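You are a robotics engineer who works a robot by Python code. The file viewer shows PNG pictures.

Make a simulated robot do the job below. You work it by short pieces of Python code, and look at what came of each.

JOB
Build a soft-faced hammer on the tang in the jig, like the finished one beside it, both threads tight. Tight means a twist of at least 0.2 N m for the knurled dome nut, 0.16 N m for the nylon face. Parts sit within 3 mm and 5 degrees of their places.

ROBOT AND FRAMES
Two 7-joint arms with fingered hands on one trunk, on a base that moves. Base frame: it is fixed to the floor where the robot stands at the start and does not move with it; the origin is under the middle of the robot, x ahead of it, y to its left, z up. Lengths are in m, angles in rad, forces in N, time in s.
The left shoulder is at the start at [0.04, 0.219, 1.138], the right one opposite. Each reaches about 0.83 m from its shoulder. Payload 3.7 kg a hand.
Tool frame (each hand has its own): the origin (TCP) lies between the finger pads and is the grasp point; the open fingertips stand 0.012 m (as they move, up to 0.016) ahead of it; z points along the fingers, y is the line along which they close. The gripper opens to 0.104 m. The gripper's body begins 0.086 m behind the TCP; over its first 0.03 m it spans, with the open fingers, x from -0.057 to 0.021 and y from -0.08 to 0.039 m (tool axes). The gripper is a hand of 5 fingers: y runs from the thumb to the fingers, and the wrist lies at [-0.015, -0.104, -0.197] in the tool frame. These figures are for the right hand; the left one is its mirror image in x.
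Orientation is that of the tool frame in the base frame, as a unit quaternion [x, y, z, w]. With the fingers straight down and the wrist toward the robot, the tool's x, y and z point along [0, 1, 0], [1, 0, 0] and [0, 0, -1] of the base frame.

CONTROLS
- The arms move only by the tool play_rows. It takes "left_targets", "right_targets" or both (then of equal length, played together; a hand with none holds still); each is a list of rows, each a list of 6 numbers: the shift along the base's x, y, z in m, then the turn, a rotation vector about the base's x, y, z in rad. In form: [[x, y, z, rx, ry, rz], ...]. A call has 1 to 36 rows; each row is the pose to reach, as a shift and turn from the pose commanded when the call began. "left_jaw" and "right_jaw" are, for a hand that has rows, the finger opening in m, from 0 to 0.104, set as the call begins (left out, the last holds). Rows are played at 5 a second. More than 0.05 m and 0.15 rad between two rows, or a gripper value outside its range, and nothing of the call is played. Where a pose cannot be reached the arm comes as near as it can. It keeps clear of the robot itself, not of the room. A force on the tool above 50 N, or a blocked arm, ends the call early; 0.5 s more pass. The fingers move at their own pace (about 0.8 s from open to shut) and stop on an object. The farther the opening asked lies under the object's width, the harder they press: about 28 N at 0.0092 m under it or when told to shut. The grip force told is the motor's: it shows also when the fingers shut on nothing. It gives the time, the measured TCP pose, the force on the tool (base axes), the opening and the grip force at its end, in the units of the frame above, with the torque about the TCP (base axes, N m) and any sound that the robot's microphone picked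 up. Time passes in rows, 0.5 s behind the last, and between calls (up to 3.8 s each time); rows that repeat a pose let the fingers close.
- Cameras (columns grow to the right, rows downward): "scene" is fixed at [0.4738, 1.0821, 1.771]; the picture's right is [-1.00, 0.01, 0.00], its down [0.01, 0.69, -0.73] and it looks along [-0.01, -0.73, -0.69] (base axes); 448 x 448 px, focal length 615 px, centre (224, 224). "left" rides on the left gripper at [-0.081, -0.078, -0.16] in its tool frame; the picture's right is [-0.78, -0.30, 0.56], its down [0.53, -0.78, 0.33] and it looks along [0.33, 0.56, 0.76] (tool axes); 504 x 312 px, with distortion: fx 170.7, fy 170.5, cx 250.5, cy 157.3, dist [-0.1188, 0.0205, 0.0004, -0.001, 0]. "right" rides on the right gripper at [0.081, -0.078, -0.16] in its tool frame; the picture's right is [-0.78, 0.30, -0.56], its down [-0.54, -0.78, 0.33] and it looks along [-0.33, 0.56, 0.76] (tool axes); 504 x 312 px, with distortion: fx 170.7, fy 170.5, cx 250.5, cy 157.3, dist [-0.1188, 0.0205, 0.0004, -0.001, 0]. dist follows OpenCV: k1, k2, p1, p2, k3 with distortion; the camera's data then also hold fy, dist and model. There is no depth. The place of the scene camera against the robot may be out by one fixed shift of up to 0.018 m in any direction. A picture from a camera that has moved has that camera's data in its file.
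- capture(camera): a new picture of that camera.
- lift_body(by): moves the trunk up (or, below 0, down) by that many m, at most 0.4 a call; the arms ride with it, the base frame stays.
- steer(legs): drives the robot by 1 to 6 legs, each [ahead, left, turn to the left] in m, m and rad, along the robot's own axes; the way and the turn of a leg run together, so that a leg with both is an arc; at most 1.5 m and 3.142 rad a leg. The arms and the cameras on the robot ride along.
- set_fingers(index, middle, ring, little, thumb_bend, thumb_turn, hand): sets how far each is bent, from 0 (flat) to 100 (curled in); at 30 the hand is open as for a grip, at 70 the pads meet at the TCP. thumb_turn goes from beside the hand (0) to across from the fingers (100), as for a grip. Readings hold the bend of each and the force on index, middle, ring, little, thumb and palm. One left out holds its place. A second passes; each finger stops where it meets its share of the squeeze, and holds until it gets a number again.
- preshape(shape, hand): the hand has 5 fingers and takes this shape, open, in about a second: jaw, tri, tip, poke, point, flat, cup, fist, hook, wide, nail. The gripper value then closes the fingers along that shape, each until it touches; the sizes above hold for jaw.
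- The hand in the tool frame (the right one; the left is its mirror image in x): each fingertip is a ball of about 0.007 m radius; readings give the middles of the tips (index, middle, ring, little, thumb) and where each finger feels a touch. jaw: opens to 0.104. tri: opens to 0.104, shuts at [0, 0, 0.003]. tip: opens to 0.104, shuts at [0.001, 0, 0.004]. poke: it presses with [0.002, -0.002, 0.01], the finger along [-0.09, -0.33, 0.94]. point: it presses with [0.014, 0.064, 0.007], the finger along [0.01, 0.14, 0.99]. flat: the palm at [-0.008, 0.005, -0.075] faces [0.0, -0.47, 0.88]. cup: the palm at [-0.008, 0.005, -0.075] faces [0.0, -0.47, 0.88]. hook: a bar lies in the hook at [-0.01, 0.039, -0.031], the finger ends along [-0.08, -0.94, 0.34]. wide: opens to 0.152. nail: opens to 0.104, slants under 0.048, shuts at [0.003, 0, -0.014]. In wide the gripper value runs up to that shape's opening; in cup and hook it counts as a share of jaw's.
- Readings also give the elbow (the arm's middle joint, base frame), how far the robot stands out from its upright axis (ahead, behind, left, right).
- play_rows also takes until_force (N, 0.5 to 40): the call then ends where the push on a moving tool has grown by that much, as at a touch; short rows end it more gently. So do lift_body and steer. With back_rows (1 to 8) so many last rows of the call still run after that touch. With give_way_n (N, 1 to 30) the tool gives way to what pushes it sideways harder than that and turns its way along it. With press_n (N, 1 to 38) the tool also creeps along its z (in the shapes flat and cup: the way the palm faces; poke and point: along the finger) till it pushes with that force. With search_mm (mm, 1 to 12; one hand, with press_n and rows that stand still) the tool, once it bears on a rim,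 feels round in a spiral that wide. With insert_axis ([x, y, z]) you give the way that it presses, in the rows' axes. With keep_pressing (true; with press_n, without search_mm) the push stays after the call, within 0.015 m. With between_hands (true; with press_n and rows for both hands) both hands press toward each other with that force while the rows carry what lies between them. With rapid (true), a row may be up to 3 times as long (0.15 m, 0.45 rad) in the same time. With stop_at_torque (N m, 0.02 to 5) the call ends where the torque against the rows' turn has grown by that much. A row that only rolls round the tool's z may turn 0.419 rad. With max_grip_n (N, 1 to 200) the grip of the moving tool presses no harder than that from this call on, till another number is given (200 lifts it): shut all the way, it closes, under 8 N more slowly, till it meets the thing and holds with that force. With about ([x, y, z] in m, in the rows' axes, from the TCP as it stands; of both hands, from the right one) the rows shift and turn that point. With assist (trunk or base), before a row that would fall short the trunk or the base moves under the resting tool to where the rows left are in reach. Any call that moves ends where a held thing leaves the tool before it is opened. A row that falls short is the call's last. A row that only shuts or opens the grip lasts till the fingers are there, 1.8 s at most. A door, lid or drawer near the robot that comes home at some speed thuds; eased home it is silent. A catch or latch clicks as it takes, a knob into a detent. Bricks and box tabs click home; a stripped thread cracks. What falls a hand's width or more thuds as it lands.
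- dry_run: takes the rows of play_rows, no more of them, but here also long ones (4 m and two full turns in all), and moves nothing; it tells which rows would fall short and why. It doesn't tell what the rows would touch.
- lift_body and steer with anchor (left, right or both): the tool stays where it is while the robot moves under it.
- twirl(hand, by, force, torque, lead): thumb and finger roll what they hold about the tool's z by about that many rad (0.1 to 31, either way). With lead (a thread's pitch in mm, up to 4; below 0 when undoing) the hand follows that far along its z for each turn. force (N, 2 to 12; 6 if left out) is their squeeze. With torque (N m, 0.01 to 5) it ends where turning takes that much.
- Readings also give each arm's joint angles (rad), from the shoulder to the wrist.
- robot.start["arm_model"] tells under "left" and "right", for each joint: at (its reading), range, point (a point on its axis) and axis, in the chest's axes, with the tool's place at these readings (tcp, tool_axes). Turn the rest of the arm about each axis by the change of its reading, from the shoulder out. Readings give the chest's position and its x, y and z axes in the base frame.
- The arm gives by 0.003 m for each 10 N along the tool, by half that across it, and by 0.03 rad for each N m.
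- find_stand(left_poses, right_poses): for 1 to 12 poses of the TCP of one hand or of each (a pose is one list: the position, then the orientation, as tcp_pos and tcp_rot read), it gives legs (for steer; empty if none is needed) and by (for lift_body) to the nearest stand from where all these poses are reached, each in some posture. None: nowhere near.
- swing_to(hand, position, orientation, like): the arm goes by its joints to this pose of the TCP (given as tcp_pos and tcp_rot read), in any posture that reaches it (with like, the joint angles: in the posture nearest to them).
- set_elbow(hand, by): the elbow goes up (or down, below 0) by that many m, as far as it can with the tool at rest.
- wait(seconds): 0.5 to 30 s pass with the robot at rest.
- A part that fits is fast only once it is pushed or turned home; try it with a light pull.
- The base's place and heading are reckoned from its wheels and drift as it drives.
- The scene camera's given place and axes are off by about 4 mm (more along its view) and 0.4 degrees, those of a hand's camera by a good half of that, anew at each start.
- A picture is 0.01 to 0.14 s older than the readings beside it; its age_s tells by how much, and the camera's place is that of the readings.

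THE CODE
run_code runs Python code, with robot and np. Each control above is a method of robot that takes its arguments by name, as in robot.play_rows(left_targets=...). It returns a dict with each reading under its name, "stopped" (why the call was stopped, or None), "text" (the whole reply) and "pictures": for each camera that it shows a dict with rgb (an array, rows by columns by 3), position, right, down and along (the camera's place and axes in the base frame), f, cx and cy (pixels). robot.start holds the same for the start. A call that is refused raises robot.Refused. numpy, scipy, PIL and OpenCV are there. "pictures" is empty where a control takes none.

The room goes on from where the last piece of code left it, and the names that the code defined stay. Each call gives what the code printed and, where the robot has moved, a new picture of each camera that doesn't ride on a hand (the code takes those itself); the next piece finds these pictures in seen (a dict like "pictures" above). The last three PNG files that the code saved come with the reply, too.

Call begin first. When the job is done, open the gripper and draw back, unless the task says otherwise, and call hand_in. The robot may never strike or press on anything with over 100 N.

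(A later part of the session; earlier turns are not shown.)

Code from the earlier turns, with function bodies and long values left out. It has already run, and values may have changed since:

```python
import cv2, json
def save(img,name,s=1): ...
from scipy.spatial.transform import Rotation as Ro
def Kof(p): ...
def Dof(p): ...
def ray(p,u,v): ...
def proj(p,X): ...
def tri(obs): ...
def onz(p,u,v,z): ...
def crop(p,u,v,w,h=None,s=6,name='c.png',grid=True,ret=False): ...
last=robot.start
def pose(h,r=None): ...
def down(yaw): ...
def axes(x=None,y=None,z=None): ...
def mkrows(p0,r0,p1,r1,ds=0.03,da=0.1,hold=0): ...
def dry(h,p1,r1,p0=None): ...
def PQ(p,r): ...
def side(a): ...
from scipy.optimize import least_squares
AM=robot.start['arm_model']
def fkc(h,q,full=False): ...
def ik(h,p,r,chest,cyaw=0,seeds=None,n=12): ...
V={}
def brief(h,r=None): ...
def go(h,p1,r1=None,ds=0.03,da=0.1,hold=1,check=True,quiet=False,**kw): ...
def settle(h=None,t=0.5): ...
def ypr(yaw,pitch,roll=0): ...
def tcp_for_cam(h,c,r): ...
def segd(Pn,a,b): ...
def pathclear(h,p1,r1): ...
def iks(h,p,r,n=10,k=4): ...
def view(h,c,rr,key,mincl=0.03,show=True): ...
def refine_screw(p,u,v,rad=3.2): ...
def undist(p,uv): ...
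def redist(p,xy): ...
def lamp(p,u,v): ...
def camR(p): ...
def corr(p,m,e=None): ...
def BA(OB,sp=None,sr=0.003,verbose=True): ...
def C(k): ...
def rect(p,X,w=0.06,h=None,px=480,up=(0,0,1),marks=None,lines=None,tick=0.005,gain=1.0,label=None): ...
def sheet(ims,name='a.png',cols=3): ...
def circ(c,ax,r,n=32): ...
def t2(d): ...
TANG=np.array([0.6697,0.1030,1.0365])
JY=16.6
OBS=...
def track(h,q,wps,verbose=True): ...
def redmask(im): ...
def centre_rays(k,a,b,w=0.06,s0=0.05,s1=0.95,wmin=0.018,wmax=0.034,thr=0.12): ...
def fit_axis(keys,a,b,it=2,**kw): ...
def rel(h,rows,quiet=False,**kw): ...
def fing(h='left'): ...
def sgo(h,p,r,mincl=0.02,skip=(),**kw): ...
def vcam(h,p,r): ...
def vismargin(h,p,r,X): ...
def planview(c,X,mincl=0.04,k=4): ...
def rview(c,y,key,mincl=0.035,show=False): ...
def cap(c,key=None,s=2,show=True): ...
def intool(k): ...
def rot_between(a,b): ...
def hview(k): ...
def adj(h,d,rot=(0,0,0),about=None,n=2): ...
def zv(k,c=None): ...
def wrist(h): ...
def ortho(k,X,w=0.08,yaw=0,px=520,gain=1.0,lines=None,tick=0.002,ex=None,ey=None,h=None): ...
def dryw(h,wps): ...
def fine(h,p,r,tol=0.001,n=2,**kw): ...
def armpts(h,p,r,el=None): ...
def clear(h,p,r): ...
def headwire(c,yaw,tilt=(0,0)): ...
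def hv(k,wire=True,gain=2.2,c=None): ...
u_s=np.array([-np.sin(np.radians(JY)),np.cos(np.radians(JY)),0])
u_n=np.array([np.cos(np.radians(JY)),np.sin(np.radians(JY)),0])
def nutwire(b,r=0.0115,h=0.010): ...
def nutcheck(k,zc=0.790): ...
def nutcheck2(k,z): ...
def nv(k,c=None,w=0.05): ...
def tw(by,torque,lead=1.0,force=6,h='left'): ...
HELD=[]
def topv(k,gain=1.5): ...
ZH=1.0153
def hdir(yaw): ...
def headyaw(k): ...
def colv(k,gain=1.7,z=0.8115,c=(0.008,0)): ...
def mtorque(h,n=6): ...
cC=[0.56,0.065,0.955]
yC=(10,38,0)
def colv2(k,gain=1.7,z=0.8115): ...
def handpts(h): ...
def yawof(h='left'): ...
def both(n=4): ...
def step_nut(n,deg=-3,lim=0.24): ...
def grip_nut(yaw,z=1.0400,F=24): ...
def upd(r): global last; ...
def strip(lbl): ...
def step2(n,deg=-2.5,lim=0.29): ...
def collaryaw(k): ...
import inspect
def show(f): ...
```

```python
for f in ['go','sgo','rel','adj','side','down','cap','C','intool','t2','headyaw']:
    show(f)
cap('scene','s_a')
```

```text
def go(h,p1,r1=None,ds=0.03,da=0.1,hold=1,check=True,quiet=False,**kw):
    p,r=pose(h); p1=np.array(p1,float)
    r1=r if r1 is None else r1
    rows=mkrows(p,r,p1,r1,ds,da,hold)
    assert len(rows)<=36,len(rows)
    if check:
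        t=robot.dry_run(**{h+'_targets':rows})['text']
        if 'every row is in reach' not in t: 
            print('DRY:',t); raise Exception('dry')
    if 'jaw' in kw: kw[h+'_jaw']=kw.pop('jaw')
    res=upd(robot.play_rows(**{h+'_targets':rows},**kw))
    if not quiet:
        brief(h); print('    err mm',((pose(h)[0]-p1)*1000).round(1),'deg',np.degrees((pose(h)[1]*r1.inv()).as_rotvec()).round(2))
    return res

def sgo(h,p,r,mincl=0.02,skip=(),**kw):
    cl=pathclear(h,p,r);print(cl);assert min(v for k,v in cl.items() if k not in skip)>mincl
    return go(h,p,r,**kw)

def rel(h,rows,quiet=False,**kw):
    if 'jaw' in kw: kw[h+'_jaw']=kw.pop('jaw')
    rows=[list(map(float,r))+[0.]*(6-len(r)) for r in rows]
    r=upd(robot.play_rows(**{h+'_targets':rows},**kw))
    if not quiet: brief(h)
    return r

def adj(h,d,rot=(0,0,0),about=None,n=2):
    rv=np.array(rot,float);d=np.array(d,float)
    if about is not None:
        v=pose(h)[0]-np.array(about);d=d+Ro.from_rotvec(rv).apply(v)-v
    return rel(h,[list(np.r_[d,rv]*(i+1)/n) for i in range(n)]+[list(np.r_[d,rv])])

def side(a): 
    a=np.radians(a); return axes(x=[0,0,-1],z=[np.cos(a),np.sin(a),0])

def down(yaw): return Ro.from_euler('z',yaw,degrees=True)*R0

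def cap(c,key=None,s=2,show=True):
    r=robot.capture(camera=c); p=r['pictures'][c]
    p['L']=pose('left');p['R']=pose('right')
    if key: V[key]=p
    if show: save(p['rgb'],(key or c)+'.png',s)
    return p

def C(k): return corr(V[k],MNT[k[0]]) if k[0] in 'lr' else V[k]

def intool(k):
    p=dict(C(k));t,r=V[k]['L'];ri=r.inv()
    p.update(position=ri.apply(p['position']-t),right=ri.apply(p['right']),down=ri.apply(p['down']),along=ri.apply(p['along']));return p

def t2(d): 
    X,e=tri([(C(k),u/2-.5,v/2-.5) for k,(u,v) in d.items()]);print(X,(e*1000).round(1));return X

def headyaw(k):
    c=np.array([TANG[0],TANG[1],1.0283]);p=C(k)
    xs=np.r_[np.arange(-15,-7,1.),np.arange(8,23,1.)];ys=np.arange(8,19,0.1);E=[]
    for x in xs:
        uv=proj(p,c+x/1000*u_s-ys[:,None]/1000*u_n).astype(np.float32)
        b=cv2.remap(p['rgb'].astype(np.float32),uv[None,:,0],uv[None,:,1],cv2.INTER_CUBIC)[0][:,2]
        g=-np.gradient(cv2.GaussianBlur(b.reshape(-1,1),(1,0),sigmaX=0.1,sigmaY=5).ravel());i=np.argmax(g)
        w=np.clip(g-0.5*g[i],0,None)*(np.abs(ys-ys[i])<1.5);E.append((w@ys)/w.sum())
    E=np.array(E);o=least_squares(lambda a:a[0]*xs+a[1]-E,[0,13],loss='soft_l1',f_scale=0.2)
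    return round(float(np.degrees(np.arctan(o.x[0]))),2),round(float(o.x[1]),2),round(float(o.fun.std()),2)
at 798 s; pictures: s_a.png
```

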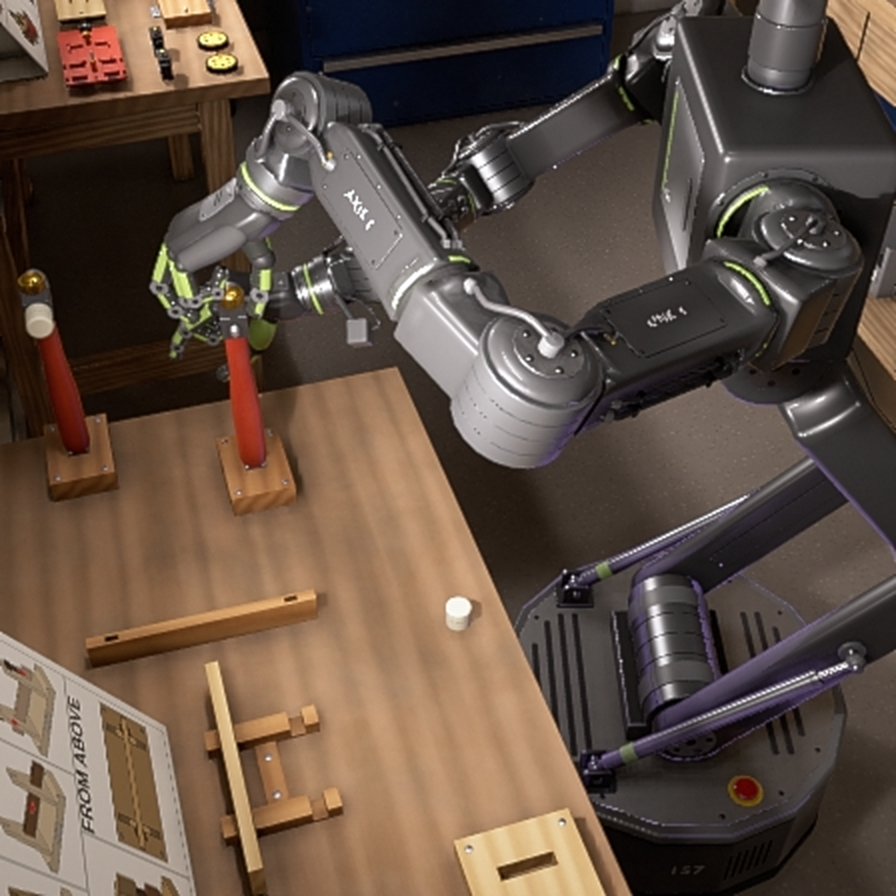

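```python
settle();print(last['chest position'])
FP=np.array([0.448,0.307,0.797])
for y in (10,-20,-50,-80):
    print('yaw',y);o=iks('left',FP,down(y),k=3)
def sroll(deg,a=None):
    a=JY-90 if a is None else a
    return side(a)*Ro.from_euler('z',deg,degrees=True)
PF=np.array([TANG[0],TANG[1],ZH])+0.045*u_s
for r in (-120,-90,-60,-30,0,30,60,90):
    print('roll',r);o=iks('left',PF,sroll(r),k=2)
print(np.round(AM['left']['range'],2))
```

```text
[0.1214, 0.0, 1.1378]
yaw 10
   0.07 [ 0.22  1.46 -0.86  2.44  0.31 -1.11  1.46] elbow [0.18 0.53 1.09]
   0.07 [-0.04  1.42 -0.58  2.44  0.32 -1.12  1.4 ] elbow [0.17 0.53 1.08]
   0.07 [-0.4   0.91  0.02  2.44  0.37 -1.32  0.84] elbow [0.1  0.47 0.95]
yaw -20
   0.19 [ 0.39  1.61 -1.04  2.32 -2.58  0.57 -2.26] elbow [0.17 0.53 1.14]
   0.19 [-0.71  1.34  0.2   2.32 -2.39  0.74 -2.61] elbow [0.13 0.53 1.07]
   0.19 [ 0.24  1.61 -0.89  2.32  0.56 -0.57  0.9 ] elbow [0.17 0.53 1.14]
yaw -50
   0.37 [-0.41  1.02  0.21  2.15  1.35 -1.08 -0.56] elbow [0.11 0.49 0.98]
   0.37 [-0.69  2.06 -0.19  2.15 -2.41 -0.06 -2.54] elbow [0.27 0.5  1.24]
   0.37 [-0.35  0.88  0.26  2.15 -1.85  1.24  2.54] elbow [0.11 0.46 0.95]
yaw -80
   0.56 [ 0.02  1.33 -0.34  1.96  1.82 -1.04 -1.15] elbow [0.18 0.52 1.06]
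   0.56 [ 0.58  1.46 -1.02  1.96 -1.19  0.88  1.93] elbow [0.2  0.53 1.1 ]
   0.56 [ 0.36  1.44 -0.77  1.96 -1.22  0.91  1.94] elbow [0.19 0.53 1.09]
roll -120
   0.73 [ 1.36  0.91 -1.33  1.38 -0.73  1.28 -0.69] elbow [0.37 0.46 1.1 ]
   0.08 [ 2.04 -0.14  2.49  1.38 -1.71 -1.79  1.23] elbow [0.45 0.19 1.27]
roll -90
   0.85 [ 1.23  1.02 -1.16  1.66 -1.1   1.01 -0.84] elbow [0.33 0.48 1.09]
   0.66 [ 1.11  0.98 -0.99  1.66  1.96 -1.08  2.34] elbow [0.33 0.47 1.06]
roll -60
   0.63 [ 0.85  1.02 -0.77  1.88  1.56 -0.83  2.19] elbow [0.3  0.48 1.03]
   0.63 [ 0.67  0.88 -0.48  1.88  1.44 -1.02  2.17] elbow [0.31 0.46 0.99]
roll -30
   0.53 [ 0.41  0.76 -0.29  1.98  1.15 -0.79  1.81] elbow [0.27 0.43 0.93]
   0.53 [ 0.56  0.97 -0.58  1.98 -1.97  0.56 -1.17] elbow [0.27 0.47 0.99]
roll 0
   0.57 [ 1.01  1.14 -1.36  1.94  1.96  0.26  0.87] elbow [0.29 0.5  1.06]
   0.57 [ 1.14  1.15 -1.51  1.94 -1.21 -0.31 -2.2 ] elbow [0.29 0.5  1.08]
roll 30
   0.74 [ 0.88  1.05 -1.3   1.77 -1.93 -0.57 -2.04] elbow [0.3  0.48 1.03]
   0.74 [ 0.64  0.99 -0.97  1.77  0.98  0.43  1.25] elbow [0.28 0.47 1.  ]
roll 60
   1.00 [ 0.63  0.85 -0.9   1.51  0.5   0.8   1.23] elbow [0.3  0.45 0.97]
   0.68 [ 1.03  0.95 -1.52  1.51 -2.19 -0.99 -2.18] elbow [0.33 0.46 1.04]
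roll 90
   0.82 [ 0.7   0.7  -0.8   1.22  0.14  1.18  1.1 ] elbow [0.33 0.41 0.95]
   0.53 [ 0.52  0.13  0.23  1.22  2.21 -1.44 -1.44] elbow [0.33 0.26 0.88]
[[-1.15  2.97]
 [-0.4   2.57]
 [-2.57  2.57]
 [ 0.03  2.51]
 [-2.86  2.86]
 [-2.01  2.01]
 [-3.    3.  ]]
at 798 s; pictures: scene
```

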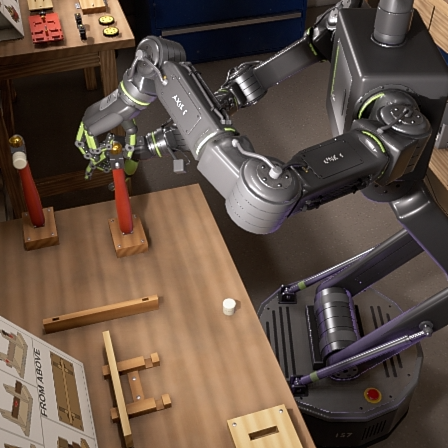

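```python
sgo('left',[0.60,0.24,1.08],down(-10),mincl=0.015)
sgo('left',[0.448,0.307,0.92],down(-40),jaw=0.06)
print(last['left_elbow'] if 'left_elbow' in last else [k for k in last if 'elbow' in k])
settle();cap('left','lf1')
```

```text
{'tang': 0.058, 'ref': 0.182, 'refhead': 0.161, 'jig': 0.251, 'head': 0.048, 'board': 0.249, 'bar': 0.263, 'table': 0.283, 'other': 0.135}
left t=799.9 stop: None p [0.5982 0.2399 1.0812] F [0.2, 0.1, -0.2] T [0.02, 0.04, -0.02] gap 0.0414 grip 0.0 q [ 1.73  1.06 -1.27  1.98  1.38 -1.46  0.74]
    err mm [-1.8 -0.1  1.2] deg [-0.09 -0.07  0.02]
{'tang': 0.126, 'ref': 0.267, 'refhead': 0.24, 'jig': 0.233, 'head': 0.103, 'board': 0.252, 'bar': 0.146, 'table': 0.129, 'other': 0.157}
left t=802.5 stop: None p [0.4494 0.3066 0.9195] F [-0.5, 0.1, 0.0] T [0.01, -0.03, 0.0] gap 0.0575 grip 0.1 q [ 1.33  1.74 -1.42  2.35  1.61 -0.84 -0.12]
    err mm [ 1.4 -0.4 -0.5] deg [-0.1  -0.05  0.05]
[0.1276, 0.5351, 1.1437]
at 803 s; pictures: scene, lf1.png
```

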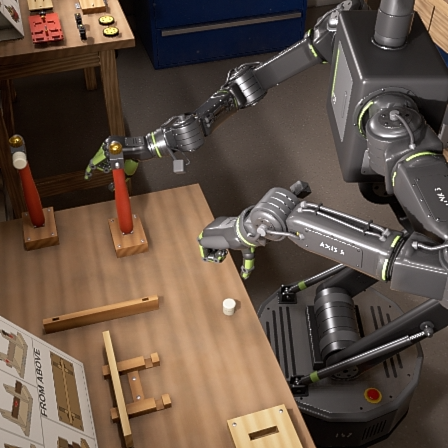

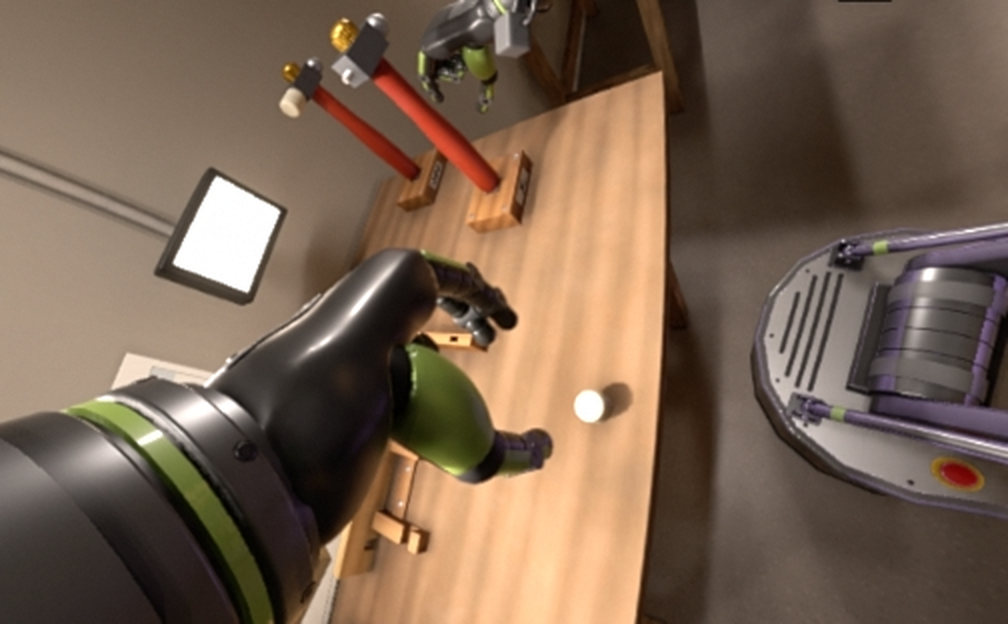

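```python
go('left',[0.448,0.307,0.84],down(-40));settle();cap('left','lf2',show=False)
go('left',[0.50,0.26,0.84],down(-40));settle();cap('left','lf3',show=False)
def cyl_lines(c,ax,r,h):
    c=np.array(c,float);ax=np.array(ax,float)
    return [circ(c,ax,r),circ(c+ax*h,ax,r)]
```

```text
left t=804.1 stop: None p [0.4468 0.308  0.8405] F [0.2, -0.8, -1.0] T [-0.01, 0.01, 0.0] gap 0.0575 grip 0.0 q [ 1.17  1.68 -1.58  2.29  1.37 -0.59 -0.08]
    err mm [-1.2  1.   0.5] deg [-0.1  -0.05  0.05]
left t=805.8 stop: None p [0.5019 0.2588 0.8417] F [0.8, -1.0, 0.2] T [0.01, 0.03, -0.02] gap 0.0575 grip 0.1 q [ 1.19  1.42 -1.52  2.22  1.21 -0.72  0.19]
    err mm [ 1.9 -1.2  1.7] deg [0.42 0.19 0.05]
at 806 s; pictures: scene
```

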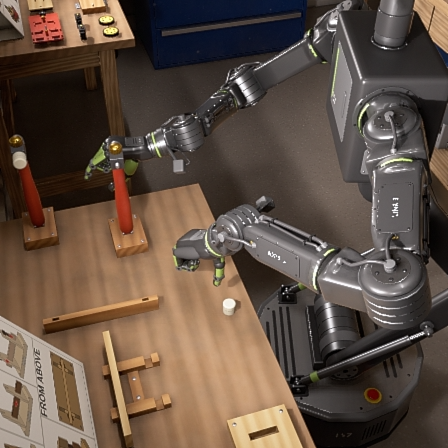

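```python
FB=np.array([0.448,0.307,0.780])
sheet([rect(k,FB+[0,0,0.0135],0.07,px=480,lines=cyl_lines(FB,[0,0,1],0.013,0.027),gain=0.5,tick=0.002) for k in ('lf1','lf2','lf3')],'a.png')
```

```text
at 806 s; pictures: a.png
```

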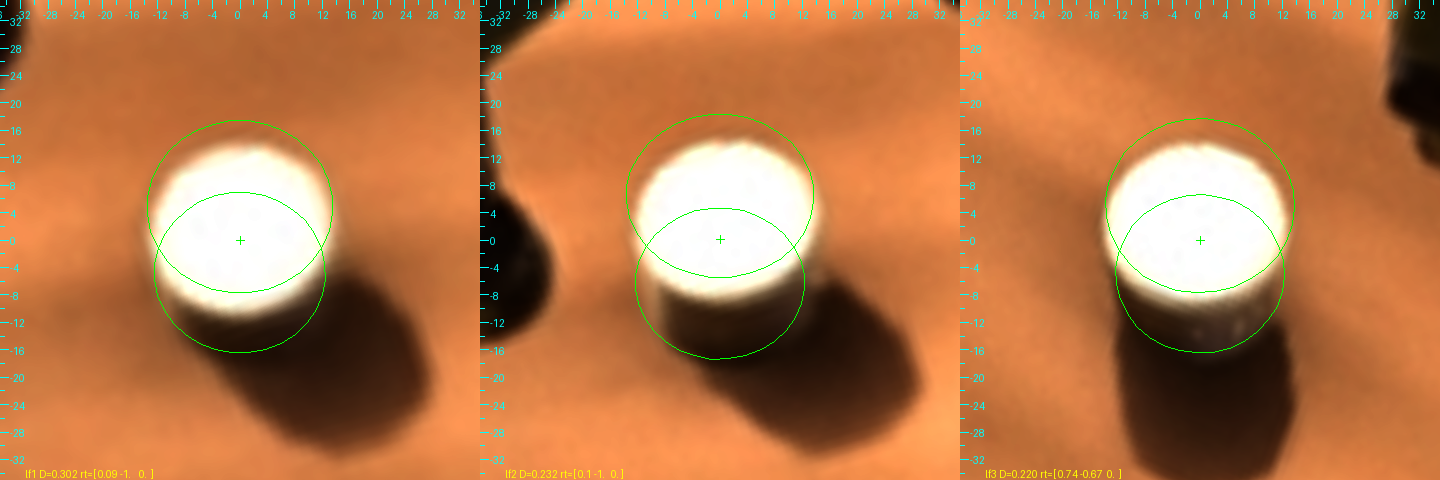

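```python
def edgepts(k,c,r0,chan=2,thr=None,n=48):
    p=C(k);out=[]
    uc=proj(p,c)[0];im=p['rgb'][...,chan].astype(np.float32)
    for t in np.linspace(0,2*np.pi,n,endpoint=False):
        rr=np.arange(2,18,0.1);uv=(uc+rr[:,None]*[np.cos(t),np.sin(t)]).astype(np.float32)
        b=cv2.remap(im,uv[None,:,0],uv[None,:,1],cv2.INTER_LINEAR)[0]
        i=np.argmax(b<(b[0]+b[-1])/2+10);out.append(uv[i])
    return np.array(out)
EP={k:edgepts(k,FB+[0,0,0.021],0.013) for k in ('lf1','lf2','lf3')}
def res(a):
    o=[]
    for k,E in EP.items():
        for u,v in E:
            X=onz(C(k),u,v,a[2]);o.append(np.hypot(X[0]-a[0],X[1]-a[1])-a[3])
    return np.array(o)*1000
o=least_squares(res,[0.448,0.307,0.802,0.013],x_scale=0.001,loss='soft_l1',f_scale=0.4);print(o.x,o.fun.std())
FB=np.array([o.x[0],o.x[1],0.78]);FH=o.x[2]-0.78
cap('right','rf0',show=False)
sheet([rect(k,FB+[0,0,0.0135],0.07,px=480,lines=cyl_lines(FB,[0,0,1],0.013,FH),gain=1.2,tick=0.002) for k in ('lf1','lf2','lf3','s_a','rf0')],'a.png')
```

```text
[0.4465 0.3064 0.8027 0.0124] 0.35173662396355415
at 806 s; pictures: a.png
```

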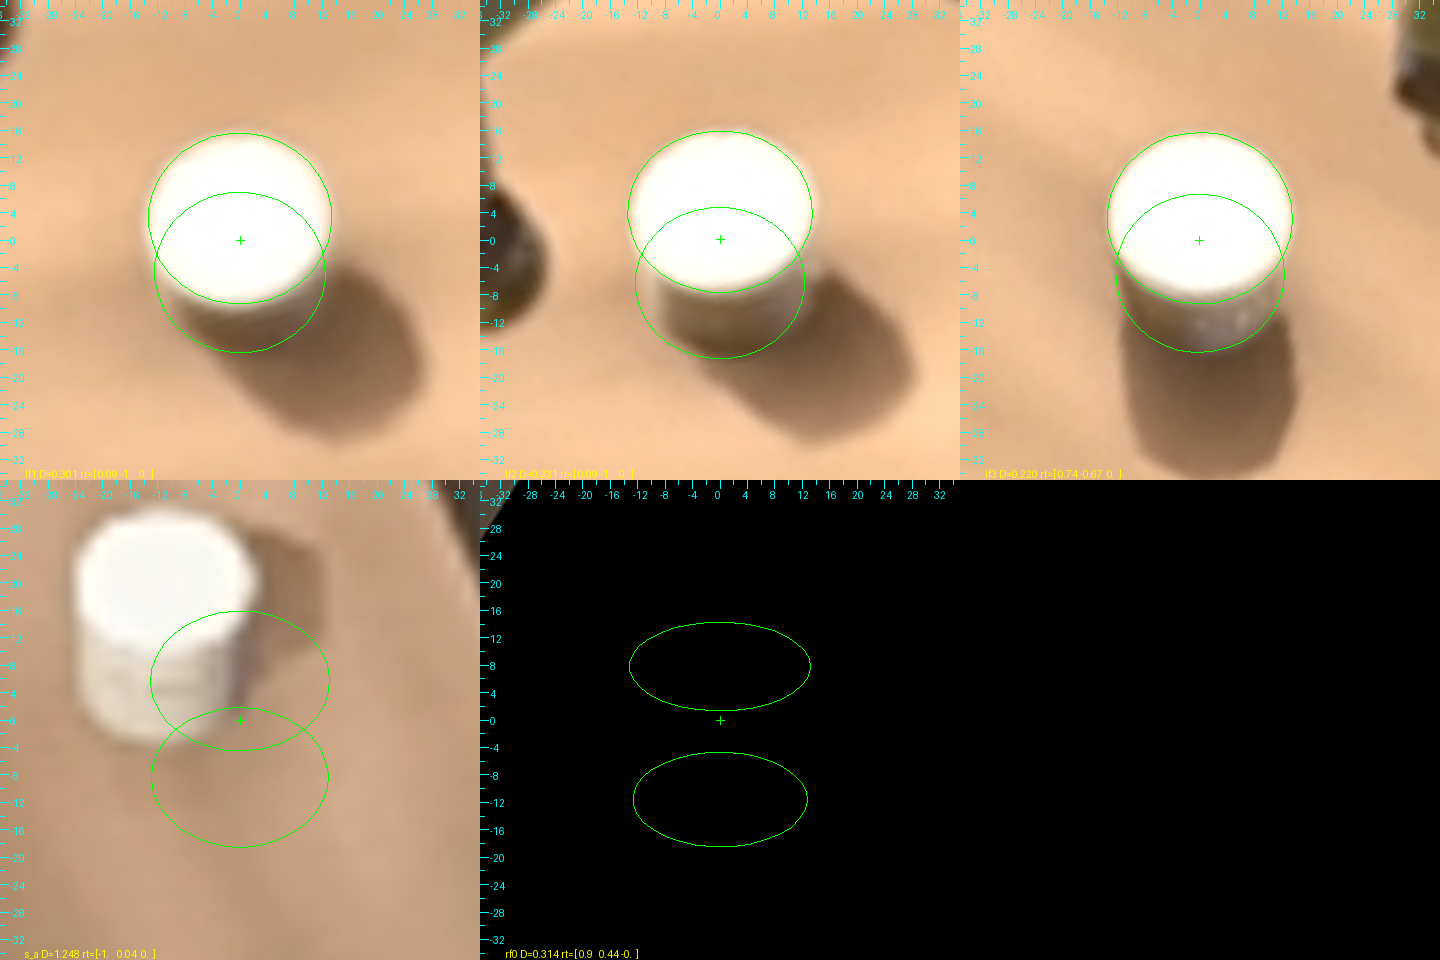

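```python
Rg=down(-40);pg=np.array([0.4465,0.3064,0.7965])-Rg.apply([0,0.001,0])
go('left',pg+[0,0,0.045],Rg,jaw=0.042)
go('left',pg+[0,0,0.015],Rg,ds=0.01)
go('left',pg,Rg,ds=0.005,until_force=4)
settle('left');fing()
cap('left','lf4',show=False)
sheet([rect('lf4',FB+[0,0,0.0135],0.09,px=700,lines=cyl_lines(FB,[0,0,1],0.0125,FH),gain=1.2,tick=0.002,marks=[pose('left')[0]+pose('left')[1].apply(t) for t in last['left_fingertips']])],'a.png')
```

```text
left t=807.6 stop: None p [0.4452 0.305  0.8399] F [0.1, 0.4, 0.6] T [0.03, 0.0, 0.04] gap 0.0424 grip 0.0 q [ 1.13  1.68 -1.55  2.3   1.36 -0.59 -0.06]
    err mm [-0.5 -2.  -1.6] deg [ 0.01  0.26 -0.05]
left t=808.6 stop: None p [0.4442 0.3079 0.8121] F [-0.1, 0.0, 0.5] T [0.0, 0.03, -0.05] gap 0.0427 grip 0.0 q [ 1.08  1.65 -1.6   2.26  1.28 -0.5  -0.04]
    err mm [-1.5  0.9  0.6] deg [-0.21 -0.1  -0.05]
left t=810.0 stop: None p [0.4463 0.3079 0.7958] F [0.3, -0.3, -0.2] T [0.02, -0.01, -0.02] gap 0.0427 grip 0.2 q [ 1.05  1.62 -1.62  2.23  1.2  -0.47  0.  ]
    err mm [ 0.6  0.9 -0.7] deg [ 0.2  -0.16 -0.2 ]
left t=810.5 stop: None p [0.4465 0.3078 0.7961] F [0.3, 0.0, -0.2] T [0.04, 0.01, -0.01] gap 0.0427 grip 0.0 q [ 1.05  1.62 -1.62  2.23  1.2  -0.47  0.  ]
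bend [54.0, 54.0, 95.0, 96.0, 53.0, 100.0] forces [0.0, 0.0, 0.0, 0.0, 0.0, 0.0] gap 0.0427 grip 0.0
   tips [[-0.0086, 0.0281, 0.0044], [0.0094, 0.0278, 0.004], [0.0246, -0.0066, -0.0549], [0.0353, -0.0077, -0.0605], [-0.0004, -0.0296, 0.0035]]
   touch None
at 810 s; pictures: scene, a.png
```

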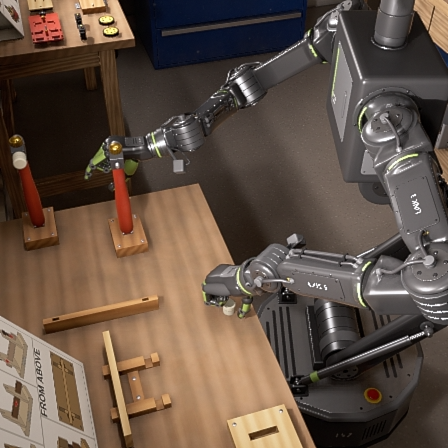

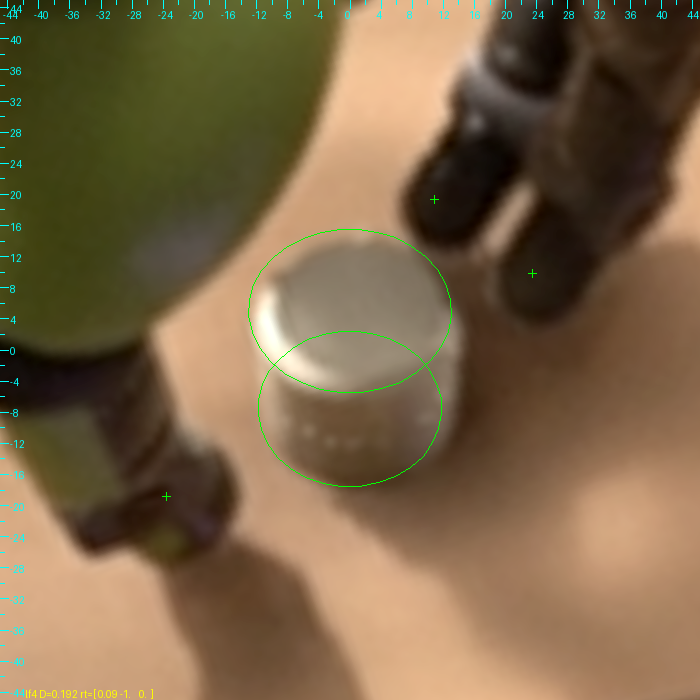

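```python
adj('left',[0,-0.001,0])
rel('left',[[0,0,0]]*3,jaw=0.03,max_grip_n=6);fing()
rel('left',[[0,0,0]]*4,jaw=0.012,max_grip_n=6);fing()
rel('left',[[0,0,0]]*3,jaw=0.008,max_grip_n=12);fing()
cap('left','lf5',show=False)
sheet([rect('lf5',FB+[0,0,0.0135],0.09,px=700,lines=cyl_lines(FB,[0,0,1],0.0125,FH),gain=1.2,tick=0.002,marks=[pose('left')[0]+pose('left')[1].apply(t) for t in last['left_fingertips']])],'a.png')
```

```text
left t=811.2 stop: None p [0.4463 0.3069 0.7958] F [-0.1, -0.8, 0.5] T [-0.01, 0.0, -0.01] gap 0.0427 grip 0.0 q [ 1.05  1.61 -1.62  2.23  1.2  -0.47  0.01]
left t=812.6 stop: None p [0.4463 0.3069 0.7958] F [0.4, -0.3, 0.4] T [0.03, 0.02, -0.03] gap 0.0307 grip 0.0 q [ 1.05  1.61 -1.62  2.23  1.2  -0.47  0.01]
bend [59.0, 59.0, 95.0, 96.0, 59.0, 100.0] forces [0.0, 0.1, 0.0, 0.0, 0.0, 0.1] gap 0.0307 grip 0.0
   tips [[-0.0091, 0.0218, 0.0034], [0.0091, 0.0223, 0.0031], [0.0242, -0.0077, -0.0562], [0.0361, -0.0084, -0.0619], [0.0001, -0.0227, 0.0028]]
   touch None
left t=814.1 stop: None p [0.4463 0.307  0.7958] F [0.6, 0.1, 0.3] T [-0.01, 0.02, -0.04] gap 0.0208 grip 3.7 q [ 1.05  1.61 -1.62  2.23  1.2  -0.47  0.01]
bend [63.0, 63.0, 99.0, 99.0, 62.0, 100.0] forces [2.0, 1.8, 0.0, 0.0, 3.4, 0.0] gap 0.0208 grip 3.7
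   tips [[-0.0089, 0.015, 0.0036], [0.0091, 0.0163, 0.0035], [0.0247, -0.0078, -0.0605], [0.0362, -0.0072, -0.0665], [0.0, -0.0185, 0.0026]]
   touch [[-0.0057, 0.0107, 0.0034], [0.0074, 0.0104, 0.0036], None, None, [0.0001, -0.0115, 0.0024]]
left t=814.9 stop: None p [0.4463 0.307  0.7957] F [0.9, -0.1, 0.0] T [0.0, 0.02, -0.02] gap 0.0195 grip 8.7 q [ 1.05  1.61 -1.62  2.23  1.2  -0.47  0.01]
bend [64.0, 64.0, 100.0, 100.0, 62.0, 100.0] forces [4.1, 3.6, 0.0, 0.0, 7.2, 0.0] gap 0.0195 grip 8.7
   tips [[-0.0076, 0.0147, 0.0034], [0.0082, 0.0161, 0.003], [0.0247, -0.0059, -0.0658], [0.0372, -0.0049, -0.0705], [0.0002, -0.0183, 0.0031]]
   touch [[-0.0062, 0.0112, 0.0032], [0.0068, 0.0113, 0.0023], None, None, [-0.0001, -0.0133, 0.0022]]
at 815 s; pictures: scene, a.png
```

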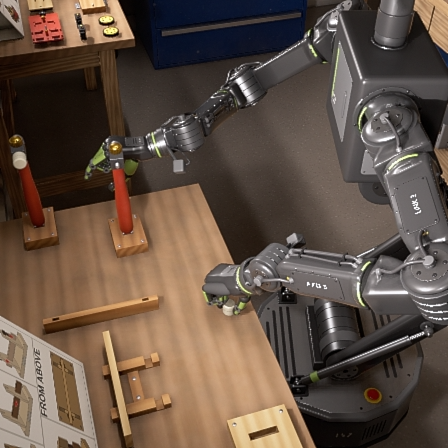

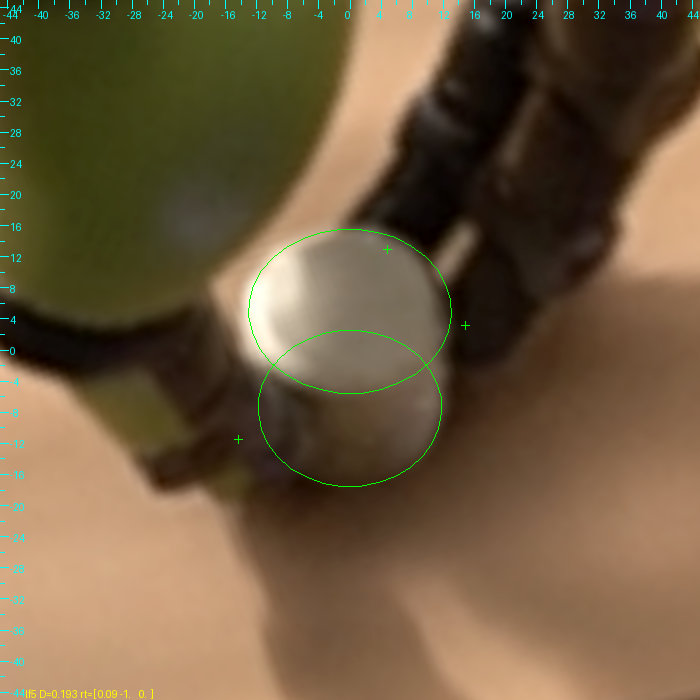

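```python
rel('left',[[0,0,0.008*i] for i in range(1,6)]);fing()
go('left',[0.47,0.29,0.93],down(-40));fing()
settle();cap('left','lf6',show=False)
def tv(k,c=(0,0,0.003),w=0.07,lines=None,px=600,gain=1.2,up=(0,0,-1)):
    return rect(intool(k),c,w,px=px,up=up,lines=lines,gain=gain,tick=0.002,marks=[],label=k)
L0=cyl_lines([0,0,0.0157],[0,0,-1],0.0125,0.022)
sheet([tv(k,lines=L0) for k in ('lf5','lf6')],'a.png')
```

```text
left t=816.3 stop: None p [0.4438 0.3059 0.8352] F [-0.2, -0.9, 0.0] T [0.0, 0.01, 0.02] gap 0.0195 grip 8.3 q [ 1.1   1.68 -1.53  2.3   1.33 -0.57 -0.04]
bend [64.0, 64.0, 100.0, 100.0, 62.0, 100.0] forces [4.1, 3.6, 0.0, 0.0, 7.3, 0.0] gap 0.0195 grip 8.3
   tips [[-0.0076, 0.0147, 0.0034], [0.0082, 0.0161, 0.003], [0.0251, -0.0057, -0.0654], [0.0372, -0.0049, -0.0705], [0.0002, -0.0183, 0.0031]]
   touch [[-0.0063, 0.0115, 0.0033], [0.0071, 0.0104, 0.0029], None, None, [-0.0002, -0.0134, 0.0033]]
left t=817.8 stop: None p [0.4739 0.2875 0.9321] F [-0.4, 0.8, 0.5] T [0.0, -0.04, 0.0] gap 0.0195 grip 8.1 q [ 1.25  1.62 -1.28  2.31  1.58 -0.89 -0.01]
    err mm [ 3.9 -2.5  2.1] deg [-0.21 -0.1   0.05]
bend [64.0, 64.0, 100.0, 100.0, 62.0, 100.0] forces [4.2, 3.7, 0.0, 0.0, 7.3, 0.0] gap 0.0195 grip 8.1
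   tips [[-0.0076, 0.0147, 0.0034], [0.0082, 0.0161, 0.003], [0.0251, -0.0057, -0.0654], [0.0372, -0.0049, -0.0705], [0.0002, -0.0183, 0.0031]]
   touch [[-0.0053, 0.0104, 0.0037], [0.0069, 0.0105, 0.0033], None, None, [-0.0005, -0.0119, 0.0027]]
at 818 s; pictures: scene, a.png
```

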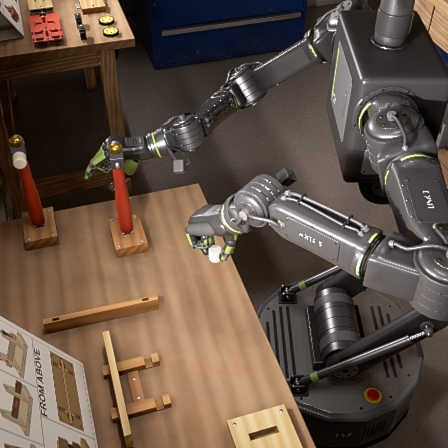

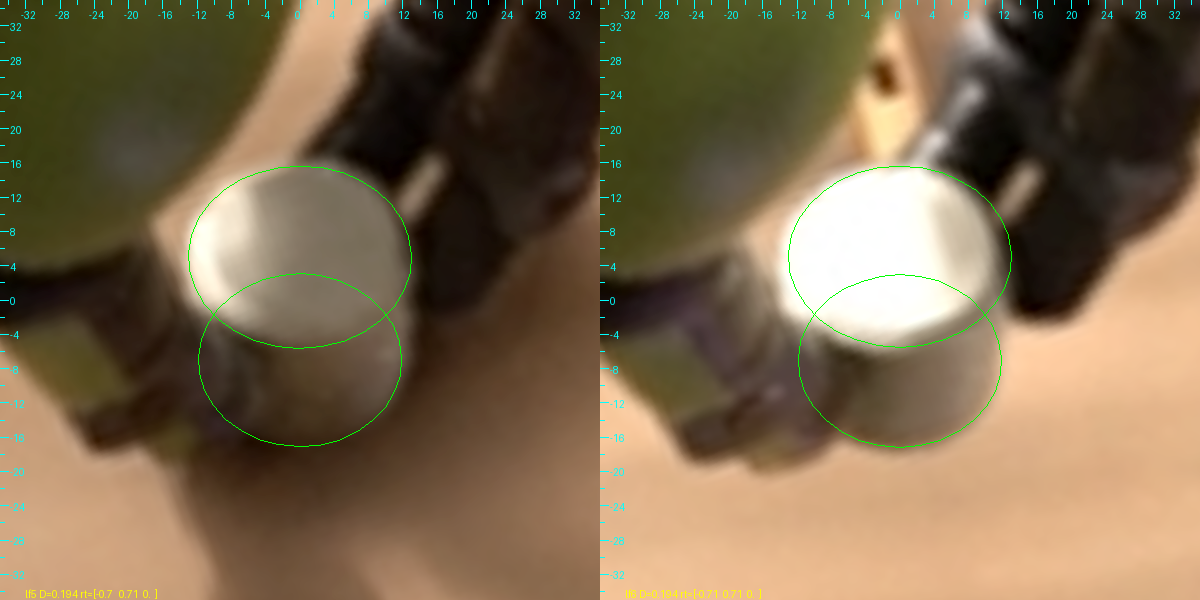

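```python
HC=np.array([TANG[0],TANG[1],ZH])
P10=HC+0.11*u_s
for r in (-90,-60,-30,0):
    print(r,dryw('left',[(P10,sroll(r))]))
print(dryw('left',[(P10,sroll(-70)),(P10,sroll(0)),(P10,sroll(70))]))
print(dryw('left',[(P10,sroll(0)),(P10,sroll(-90))]))
print(dryw('left',[(P10,sroll(0)),(P10,sroll(90))]))
print(pathclear('left',P10,sroll(-60)))
```

```text
-90 (11, 'every row is in reach')
-60 (10, 'every row is in reach')
-30 (9, 'every row is in reach')
0 (8, 'every row is in reach')
(20, 'every row is in reach')
(15, 'every row is in reach')
(15, 'every row is in reach')
{'tang': 0.084, 'ref': 0.229, 'refhead': 0.197, 'jig': 0.183, 'head': 0.053, 'board': 0.19, 'bar': 0.133, 'table': 0.143, 'other': 0.121}
at 818 s; pictures: scene
```

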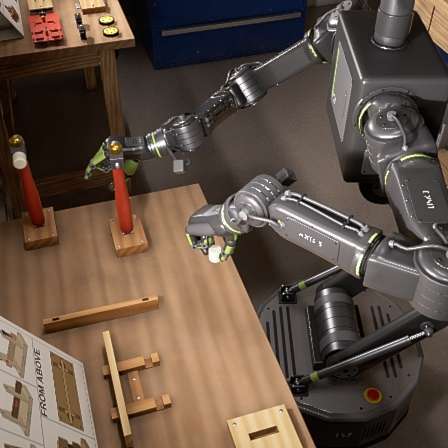

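```python
sgo('left',P10,sroll(-60),ds=0.02,da=0.07);fing();print(last['left_elbow'])
settle();cap('left','lf7')
```

```text
{'tang': 0.084, 'ref': 0.229, 'refhead': 0.197, 'jig': 0.183, 'head': 0.053, 'board': 0.19, 'bar': 0.133, 'table': 0.143, 'other': 0.121}
left t=825.4 stop: None p [0.6373 0.2119 1.0137] F [1.2, 1.0, -0.1] T [-0.02, -0.01, 0.01] gap 0.0194 grip 8.8 q [ 1.33  1.3  -1.41  1.87  2.05 -0.6   1.85]
    err mm [-1.   3.5 -1.6] deg [-0.08  0.01  0.04]
bend [64.0, 63.0, 100.0, 100.0, 62.0, 100.0] forces [4.8, 3.1, 0.0, 0.1, 7.3, 0.0] gap 0.0194 grip 8.8
   tips [[-0.0092, 0.0148, 0.0043], [0.0094, 0.0153, 0.004], [0.0251, -0.0057, -0.0654], [0.0372, -0.0049, -0.0705], [0.0002, -0.0183, 0.0031]]
   touch [[-0.0072, 0.0107, 0.0041], [0.0069, 0.0109, 0.004], None, None, [0.0006, -0.0117, 0.0027]]
[0.2604, 0.5237, 1.1129]
at 826 s; pictures: scene, lf7.png
```

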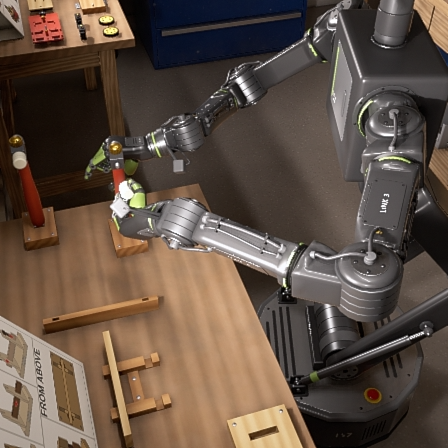

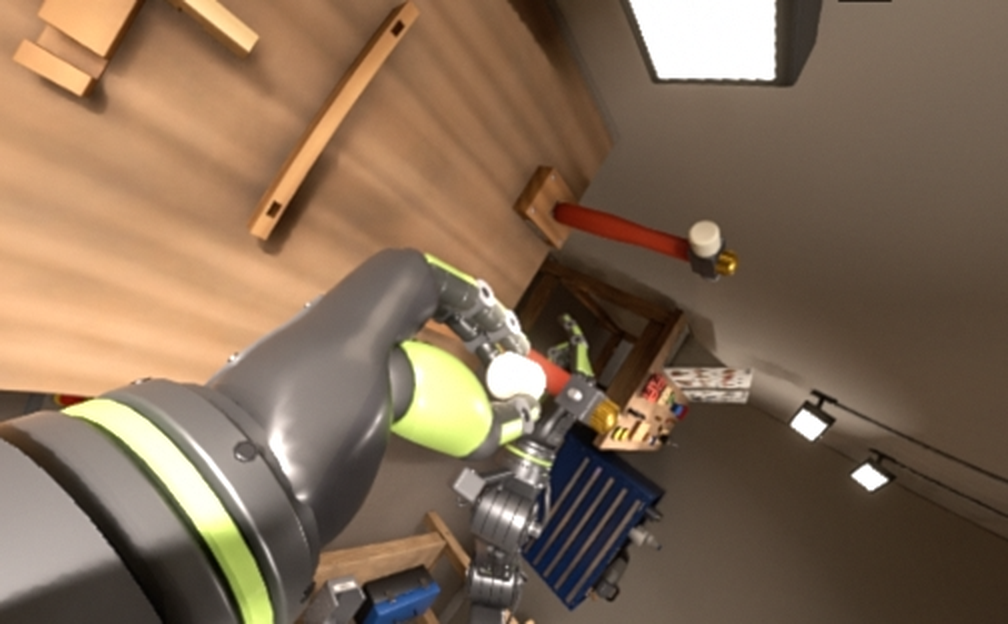

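```python
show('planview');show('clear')
print(pose('right'))
X=HC+0.07*u_s
for c in ([0.545,0.07,1.02],[0.57,0.07,1.03],[0.56,0.10,1.02]):
    print(c);planview(np.array(c),X,k=3)
```

```text
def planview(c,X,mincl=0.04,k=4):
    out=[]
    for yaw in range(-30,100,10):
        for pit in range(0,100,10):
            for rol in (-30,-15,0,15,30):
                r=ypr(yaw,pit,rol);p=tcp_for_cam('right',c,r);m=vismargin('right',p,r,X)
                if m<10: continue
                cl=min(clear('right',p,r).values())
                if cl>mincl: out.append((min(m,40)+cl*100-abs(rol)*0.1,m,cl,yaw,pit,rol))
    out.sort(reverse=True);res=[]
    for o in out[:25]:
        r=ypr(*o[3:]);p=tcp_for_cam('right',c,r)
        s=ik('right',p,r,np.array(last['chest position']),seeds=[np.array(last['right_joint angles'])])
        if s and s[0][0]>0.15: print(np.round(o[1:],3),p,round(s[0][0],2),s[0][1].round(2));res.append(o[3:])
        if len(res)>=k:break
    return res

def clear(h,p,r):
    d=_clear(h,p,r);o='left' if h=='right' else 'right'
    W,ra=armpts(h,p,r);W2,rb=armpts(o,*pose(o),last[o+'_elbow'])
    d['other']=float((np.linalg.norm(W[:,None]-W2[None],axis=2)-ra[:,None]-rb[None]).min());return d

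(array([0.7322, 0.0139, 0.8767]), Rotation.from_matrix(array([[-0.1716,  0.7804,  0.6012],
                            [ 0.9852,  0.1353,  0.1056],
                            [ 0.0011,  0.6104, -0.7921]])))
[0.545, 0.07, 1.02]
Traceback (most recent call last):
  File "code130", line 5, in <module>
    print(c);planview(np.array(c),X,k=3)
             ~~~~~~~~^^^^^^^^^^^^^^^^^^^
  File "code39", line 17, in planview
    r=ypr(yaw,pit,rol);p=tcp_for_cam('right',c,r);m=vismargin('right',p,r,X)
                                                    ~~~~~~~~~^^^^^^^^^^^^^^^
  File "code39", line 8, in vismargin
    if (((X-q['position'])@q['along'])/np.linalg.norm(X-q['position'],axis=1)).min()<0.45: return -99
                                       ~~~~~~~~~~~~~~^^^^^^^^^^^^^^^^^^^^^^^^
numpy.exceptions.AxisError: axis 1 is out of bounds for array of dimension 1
at 826 s; pictures: none, as the robot has not moved
```

```python
X=np.array([HC+0.0*u_s,HC+0.05*u_s,HC+0.11*u_s])
for c in ([0.545,0.07,1.02],[0.57,0.07,1.03],[0.56,0.10,1.02],[0.59,0.06,1.02]):
    print(c);planview(np.array(c),X,k=3,mincl=0.03)
```

```text
[0.545, 0.07, 1.02]
[ 10.391   0.03  -10.     40.     30.   ] [0.7189 0.0493 0.933 ] 0.64 [ 0.75  0.24 -1.02  1.71 -0.38 -0.97  1.48]
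[0.57, 0.07, 1.03]
[0.56, 0.1, 1.02]
[0.59, 0.06, 1.02]
at 826 s; pictures: none, as the robot has not moved
```

```python
X=np.array([HC+0.09*u_s,HC+0.12*u_s])
for c in ([0.50,0.07,1.02],[0.53,0.05,1.06],[0.52,0.12,1.02],[0.58,0.08,1.10]):
    print(c);planview(np.array(c),X,k=3,mincl=0.035)
```

```text
[0.5, 0.07, 1.02]
[0.53, 0.05, 1.06]
[ 39.255   0.043  60.     90.    -15.   ] [0.7004 0.1059 1.138 ] 0.52 [ 1.07  0.32 -1.22  1.57 -1.54 -0.57  2.48]
[39.255  0.043 30.    90.    15.   ] [0.7004 0.1059 1.138 ] 0.52 [ 1.07  0.32 -1.22  1.57 -1.54 -0.57  2.48]
[32.261  0.039 50.    90.     0.   ] [0.6949 0.1205 1.138 ] 0.34 [ 1.17  0.32 -1.35  1.53 -1.57 -0.63  2.66]
[0.52, 0.12, 1.02]
[0.58, 0.08, 1.1]
[ 48.097   0.046  60.     60.    -15.   ] [0.761  0.1541 1.1008] 0.59 [ 1.26  0.19 -1.19  1.34  0.   -0.23  1.02]
[ 81.912   0.037  70.     60.    -15.   ] [0.7453 0.1844 1.1008] 0.55 [ 1.33  0.15 -1.28  1.23  0.75 -0.02  0.38]
[ 39.535   0.04   50.     50.    -15.   ] [0.7697 0.1199 1.0739] 0.61 [ 1.23  0.2  -1.13  1.44  0.22 -0.54  0.73]
at 826 s; pictures: none, as the robot has not moved
```

```python
X=np.array([HC+0.02*u_s,HC+0.05*u_s,HC+0.07*u_s,HC+0.09*u_s])
for c in ([0.535,0.065,1.01],[0.52,0.04,1.02],[0.51,0.02,1.02]):
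  for y in ((0,65,0),(10,65,0),(20,65,0),(20,75,0),(10,75,-15),(10,65,15),(30,75,0)):
    r=ypr(*y);p=tcp_for_cam('right',c,r)
    print(c,y,p,[round(float(vismargin('right',p,r,x[None]))) for x in X],round(min(clear('right',p,r).values()),3))
```

```text
[0.535, 0.065, 1.01] (0, 65, 0) [ 0.713  -0.016   1.0131] [98, 62, 6, -99] 0.059
[0.535, 0.065, 1.01] (10, 65, 0) [0.7243 0.0161 1.0131] [103, 94, 75, 41] 0.035
[0.535, 0.065, 1.01] (20, 65, 0) [0.7299 0.0498 1.0131] [71, 109, 101, 86] 0.013
[0.535, 0.065, 1.01] (20, 75, 0) [0.7269 0.0486 1.0439] [91, 119, 94, 69] 0.007
[0.535, 0.065, 1.01] (10, 75, -15) [ 0.7027 -0.0269  1.0508] [76, 10, -99, -99] 0.068
[0.535, 0.065, 1.01] (10, 65, 15) [0.7305 0.0621 1.0065] [62, 100, 118, 98] 0.01
[0.535, 0.065, 1.01] (30, 75, 0) [0.7268 0.0822 1.0439] [63, 96, 117, 107] -0.012
[0.52, 0.04, 1.02] (0, 65, 0) [ 0.698  -0.041   1.0231] [79, 23, -99, -99] 0.082
[0.52, 0.04, 1.02] (10, 65, 0) [ 0.7093 -0.0089  1.0231] [118, 81, 53, 15] 0.054
[0.52, 0.04, 1.02] (20, 65, 0) [0.7149 0.0248 1.0231] [95, 119, 98, 77] 0.027
[0.52, 0.04, 1.02] (20, 75, 0) [0.7119 0.0236 1.0539] [117, 97, 74, 51] 0.029
[0.52, 0.04, 1.02] (10, 75, -15) [ 0.6877 -0.0519  1.0608] [34, -99, -99, -99] 0.096
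[0.52, 0.04, 1.02] (10, 65, 15) [0.7155 0.0371 1.0165] [86, 118, 106, 85] 0.017
[0.52, 0.04, 1.02] (30, 75, 0) [0.7118 0.0572 1.0539] [82, 115, 112, 94] 0.002
[0.51, 0.02, 1.02] (0, 65, 0) [ 0.688  -0.061   1.0231] [61, -5, -99, -99] 0.102
[0.51, 0.02, 1.02] (10, 65, 0) [ 0.6993 -0.0289  1.0231] [104, 69, 41, 0] 0.072
[0.51, 0.02, 1.02] (20, 65, 0) [0.7049 0.0048 1.0231] [107, 110, 91, 72] 0.041
[0.51, 0.02, 1.02] (20, 75, 0) [0.7019 0.0036 1.0539] [118, 87, 66, 44] 0.044
[0.51, 0.02, 1.02] (10, 75, -15) [ 0.6777 -0.0719  1.0608] [7, -99, -99, -99] 0.116
[0.51, 0.02, 1.02] (10, 65, 15) [0.7055 0.0171 1.0165] [98, 118, 99, 79] 0.03
[0.51, 0.02, 1.02] (30, 75, 0) [0.7018 0.0372 1.0539] [95, 123, 106, 89] 0.015
at 826 s; pictures: none, as the robot has not moved
```

```python
rview([0.52,0.03,0.99],(10,55,0),'rq0',mincl=0.025)
rview([0.52,0.04,1.015],(15,65,0),'rq1',mincl=0.025)
sgo('left',HC+0.09*u_s,sroll(-60),ds=0.01)
settle();cap('right','rq2')
```

```text
{'tang': 0.07, 'ref': 0.113, 'refhead': 0.137, 'jig': 0.071, 'head': 0.051, 'board': 0.387, 'bar': 0.241, 'table': 0.082, 'other': 0.132}
{'tang': 0.077, 'ref': 0.136, 'refhead': 0.134, 'jig': 0.148, 'head': 0.041, 'board': 0.421, 'bar': 0.292, 'table': 0.156, 'other': 0.155}
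{'tang': 0.065, 'ref': 0.215, 'refhead': 0.185, 'jig': 0.174, 'head': 0.034, 'board': 0.19, 'bar': 0.141, 'table': 0.169, 'other': 0.14}
left t=831.0 stop: None p [0.6447 0.1905 1.0169] F [-0.3, 0.8, -0.2] T [0.0, -0.03, 0.02] gap 0.0194 grip 8.0 q [ 1.39  1.25 -1.47  1.88  1.98 -0.57  1.95]
    err mm [0.7 1.3 1.6] deg [-0.08  0.01  0.04]
at 832 s; pictures: scene, rq2.png
```

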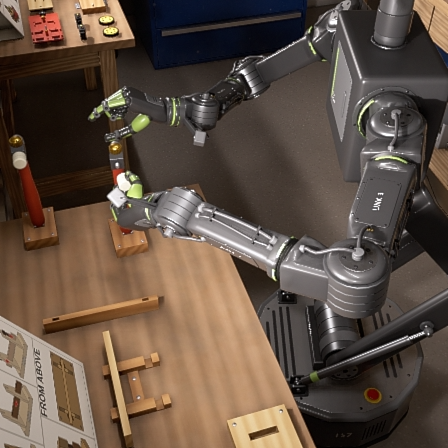

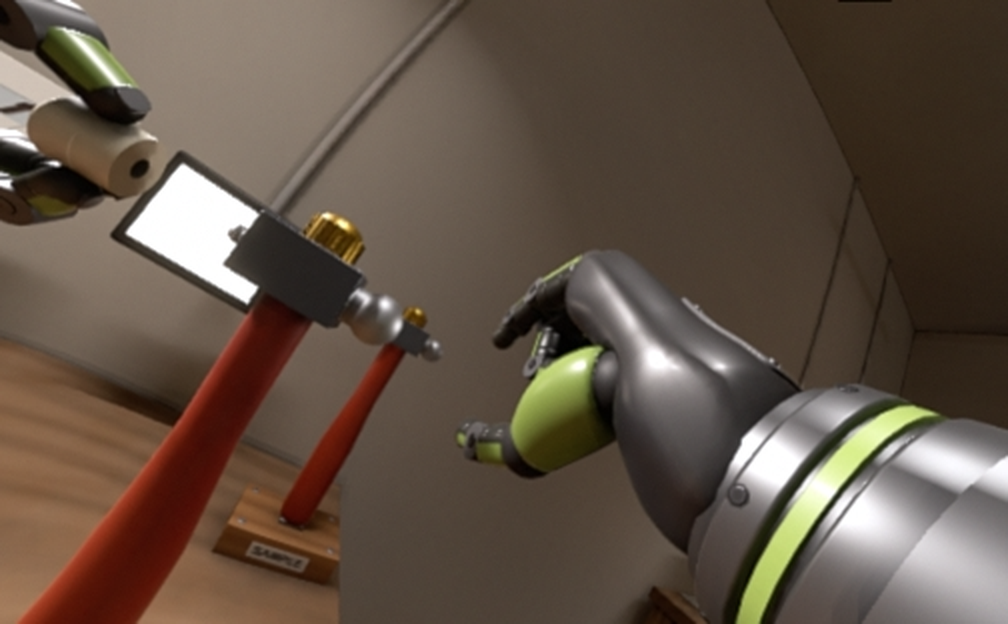

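```python
def facelines(k,c=(0,0,0.0157),ax=(0,0,1),r=0.0125,h=0.022):
    t,R_=V[k]['L'];c=t+R_.apply(c);ax=R_.apply(np.array(ax,float)/np.linalg.norm(ax))
    return cyl_lines(c,-ax,r,h)+[circ(c,ax,0.0035)]
def headlines(yaw,off=(0,0,0)):
    d=hdir(yaw);n=np.cross(d,[0,0,1]);c=HC+np.array(off)
    L=[[c+d*e+n*a*0.013+np.array([0,0,b*0.013]) for a,b in ((1,1),(1,-1),(-1,-1),(-1,1),(1,1))] for e in (0.026,-0.0195)]
    return L+cyl_lines(c+d*0.026,d,0.0035,0.010)
t,R_=V['rq2']['L']
sheet([rect('rq2',t+R_.apply([0,0,0.005]),0.06,px=700,lines=facelines('rq2'),marks=[],gain=1.6,tick=0.002),
       rect('rq2',HC+0.015*u_s,0.08,px=700,lines=headlines(-6.9),marks=[],gain=1.6,tick=0.002)],'a.png')
```

```text
at 832 s; pictures: a.png
```

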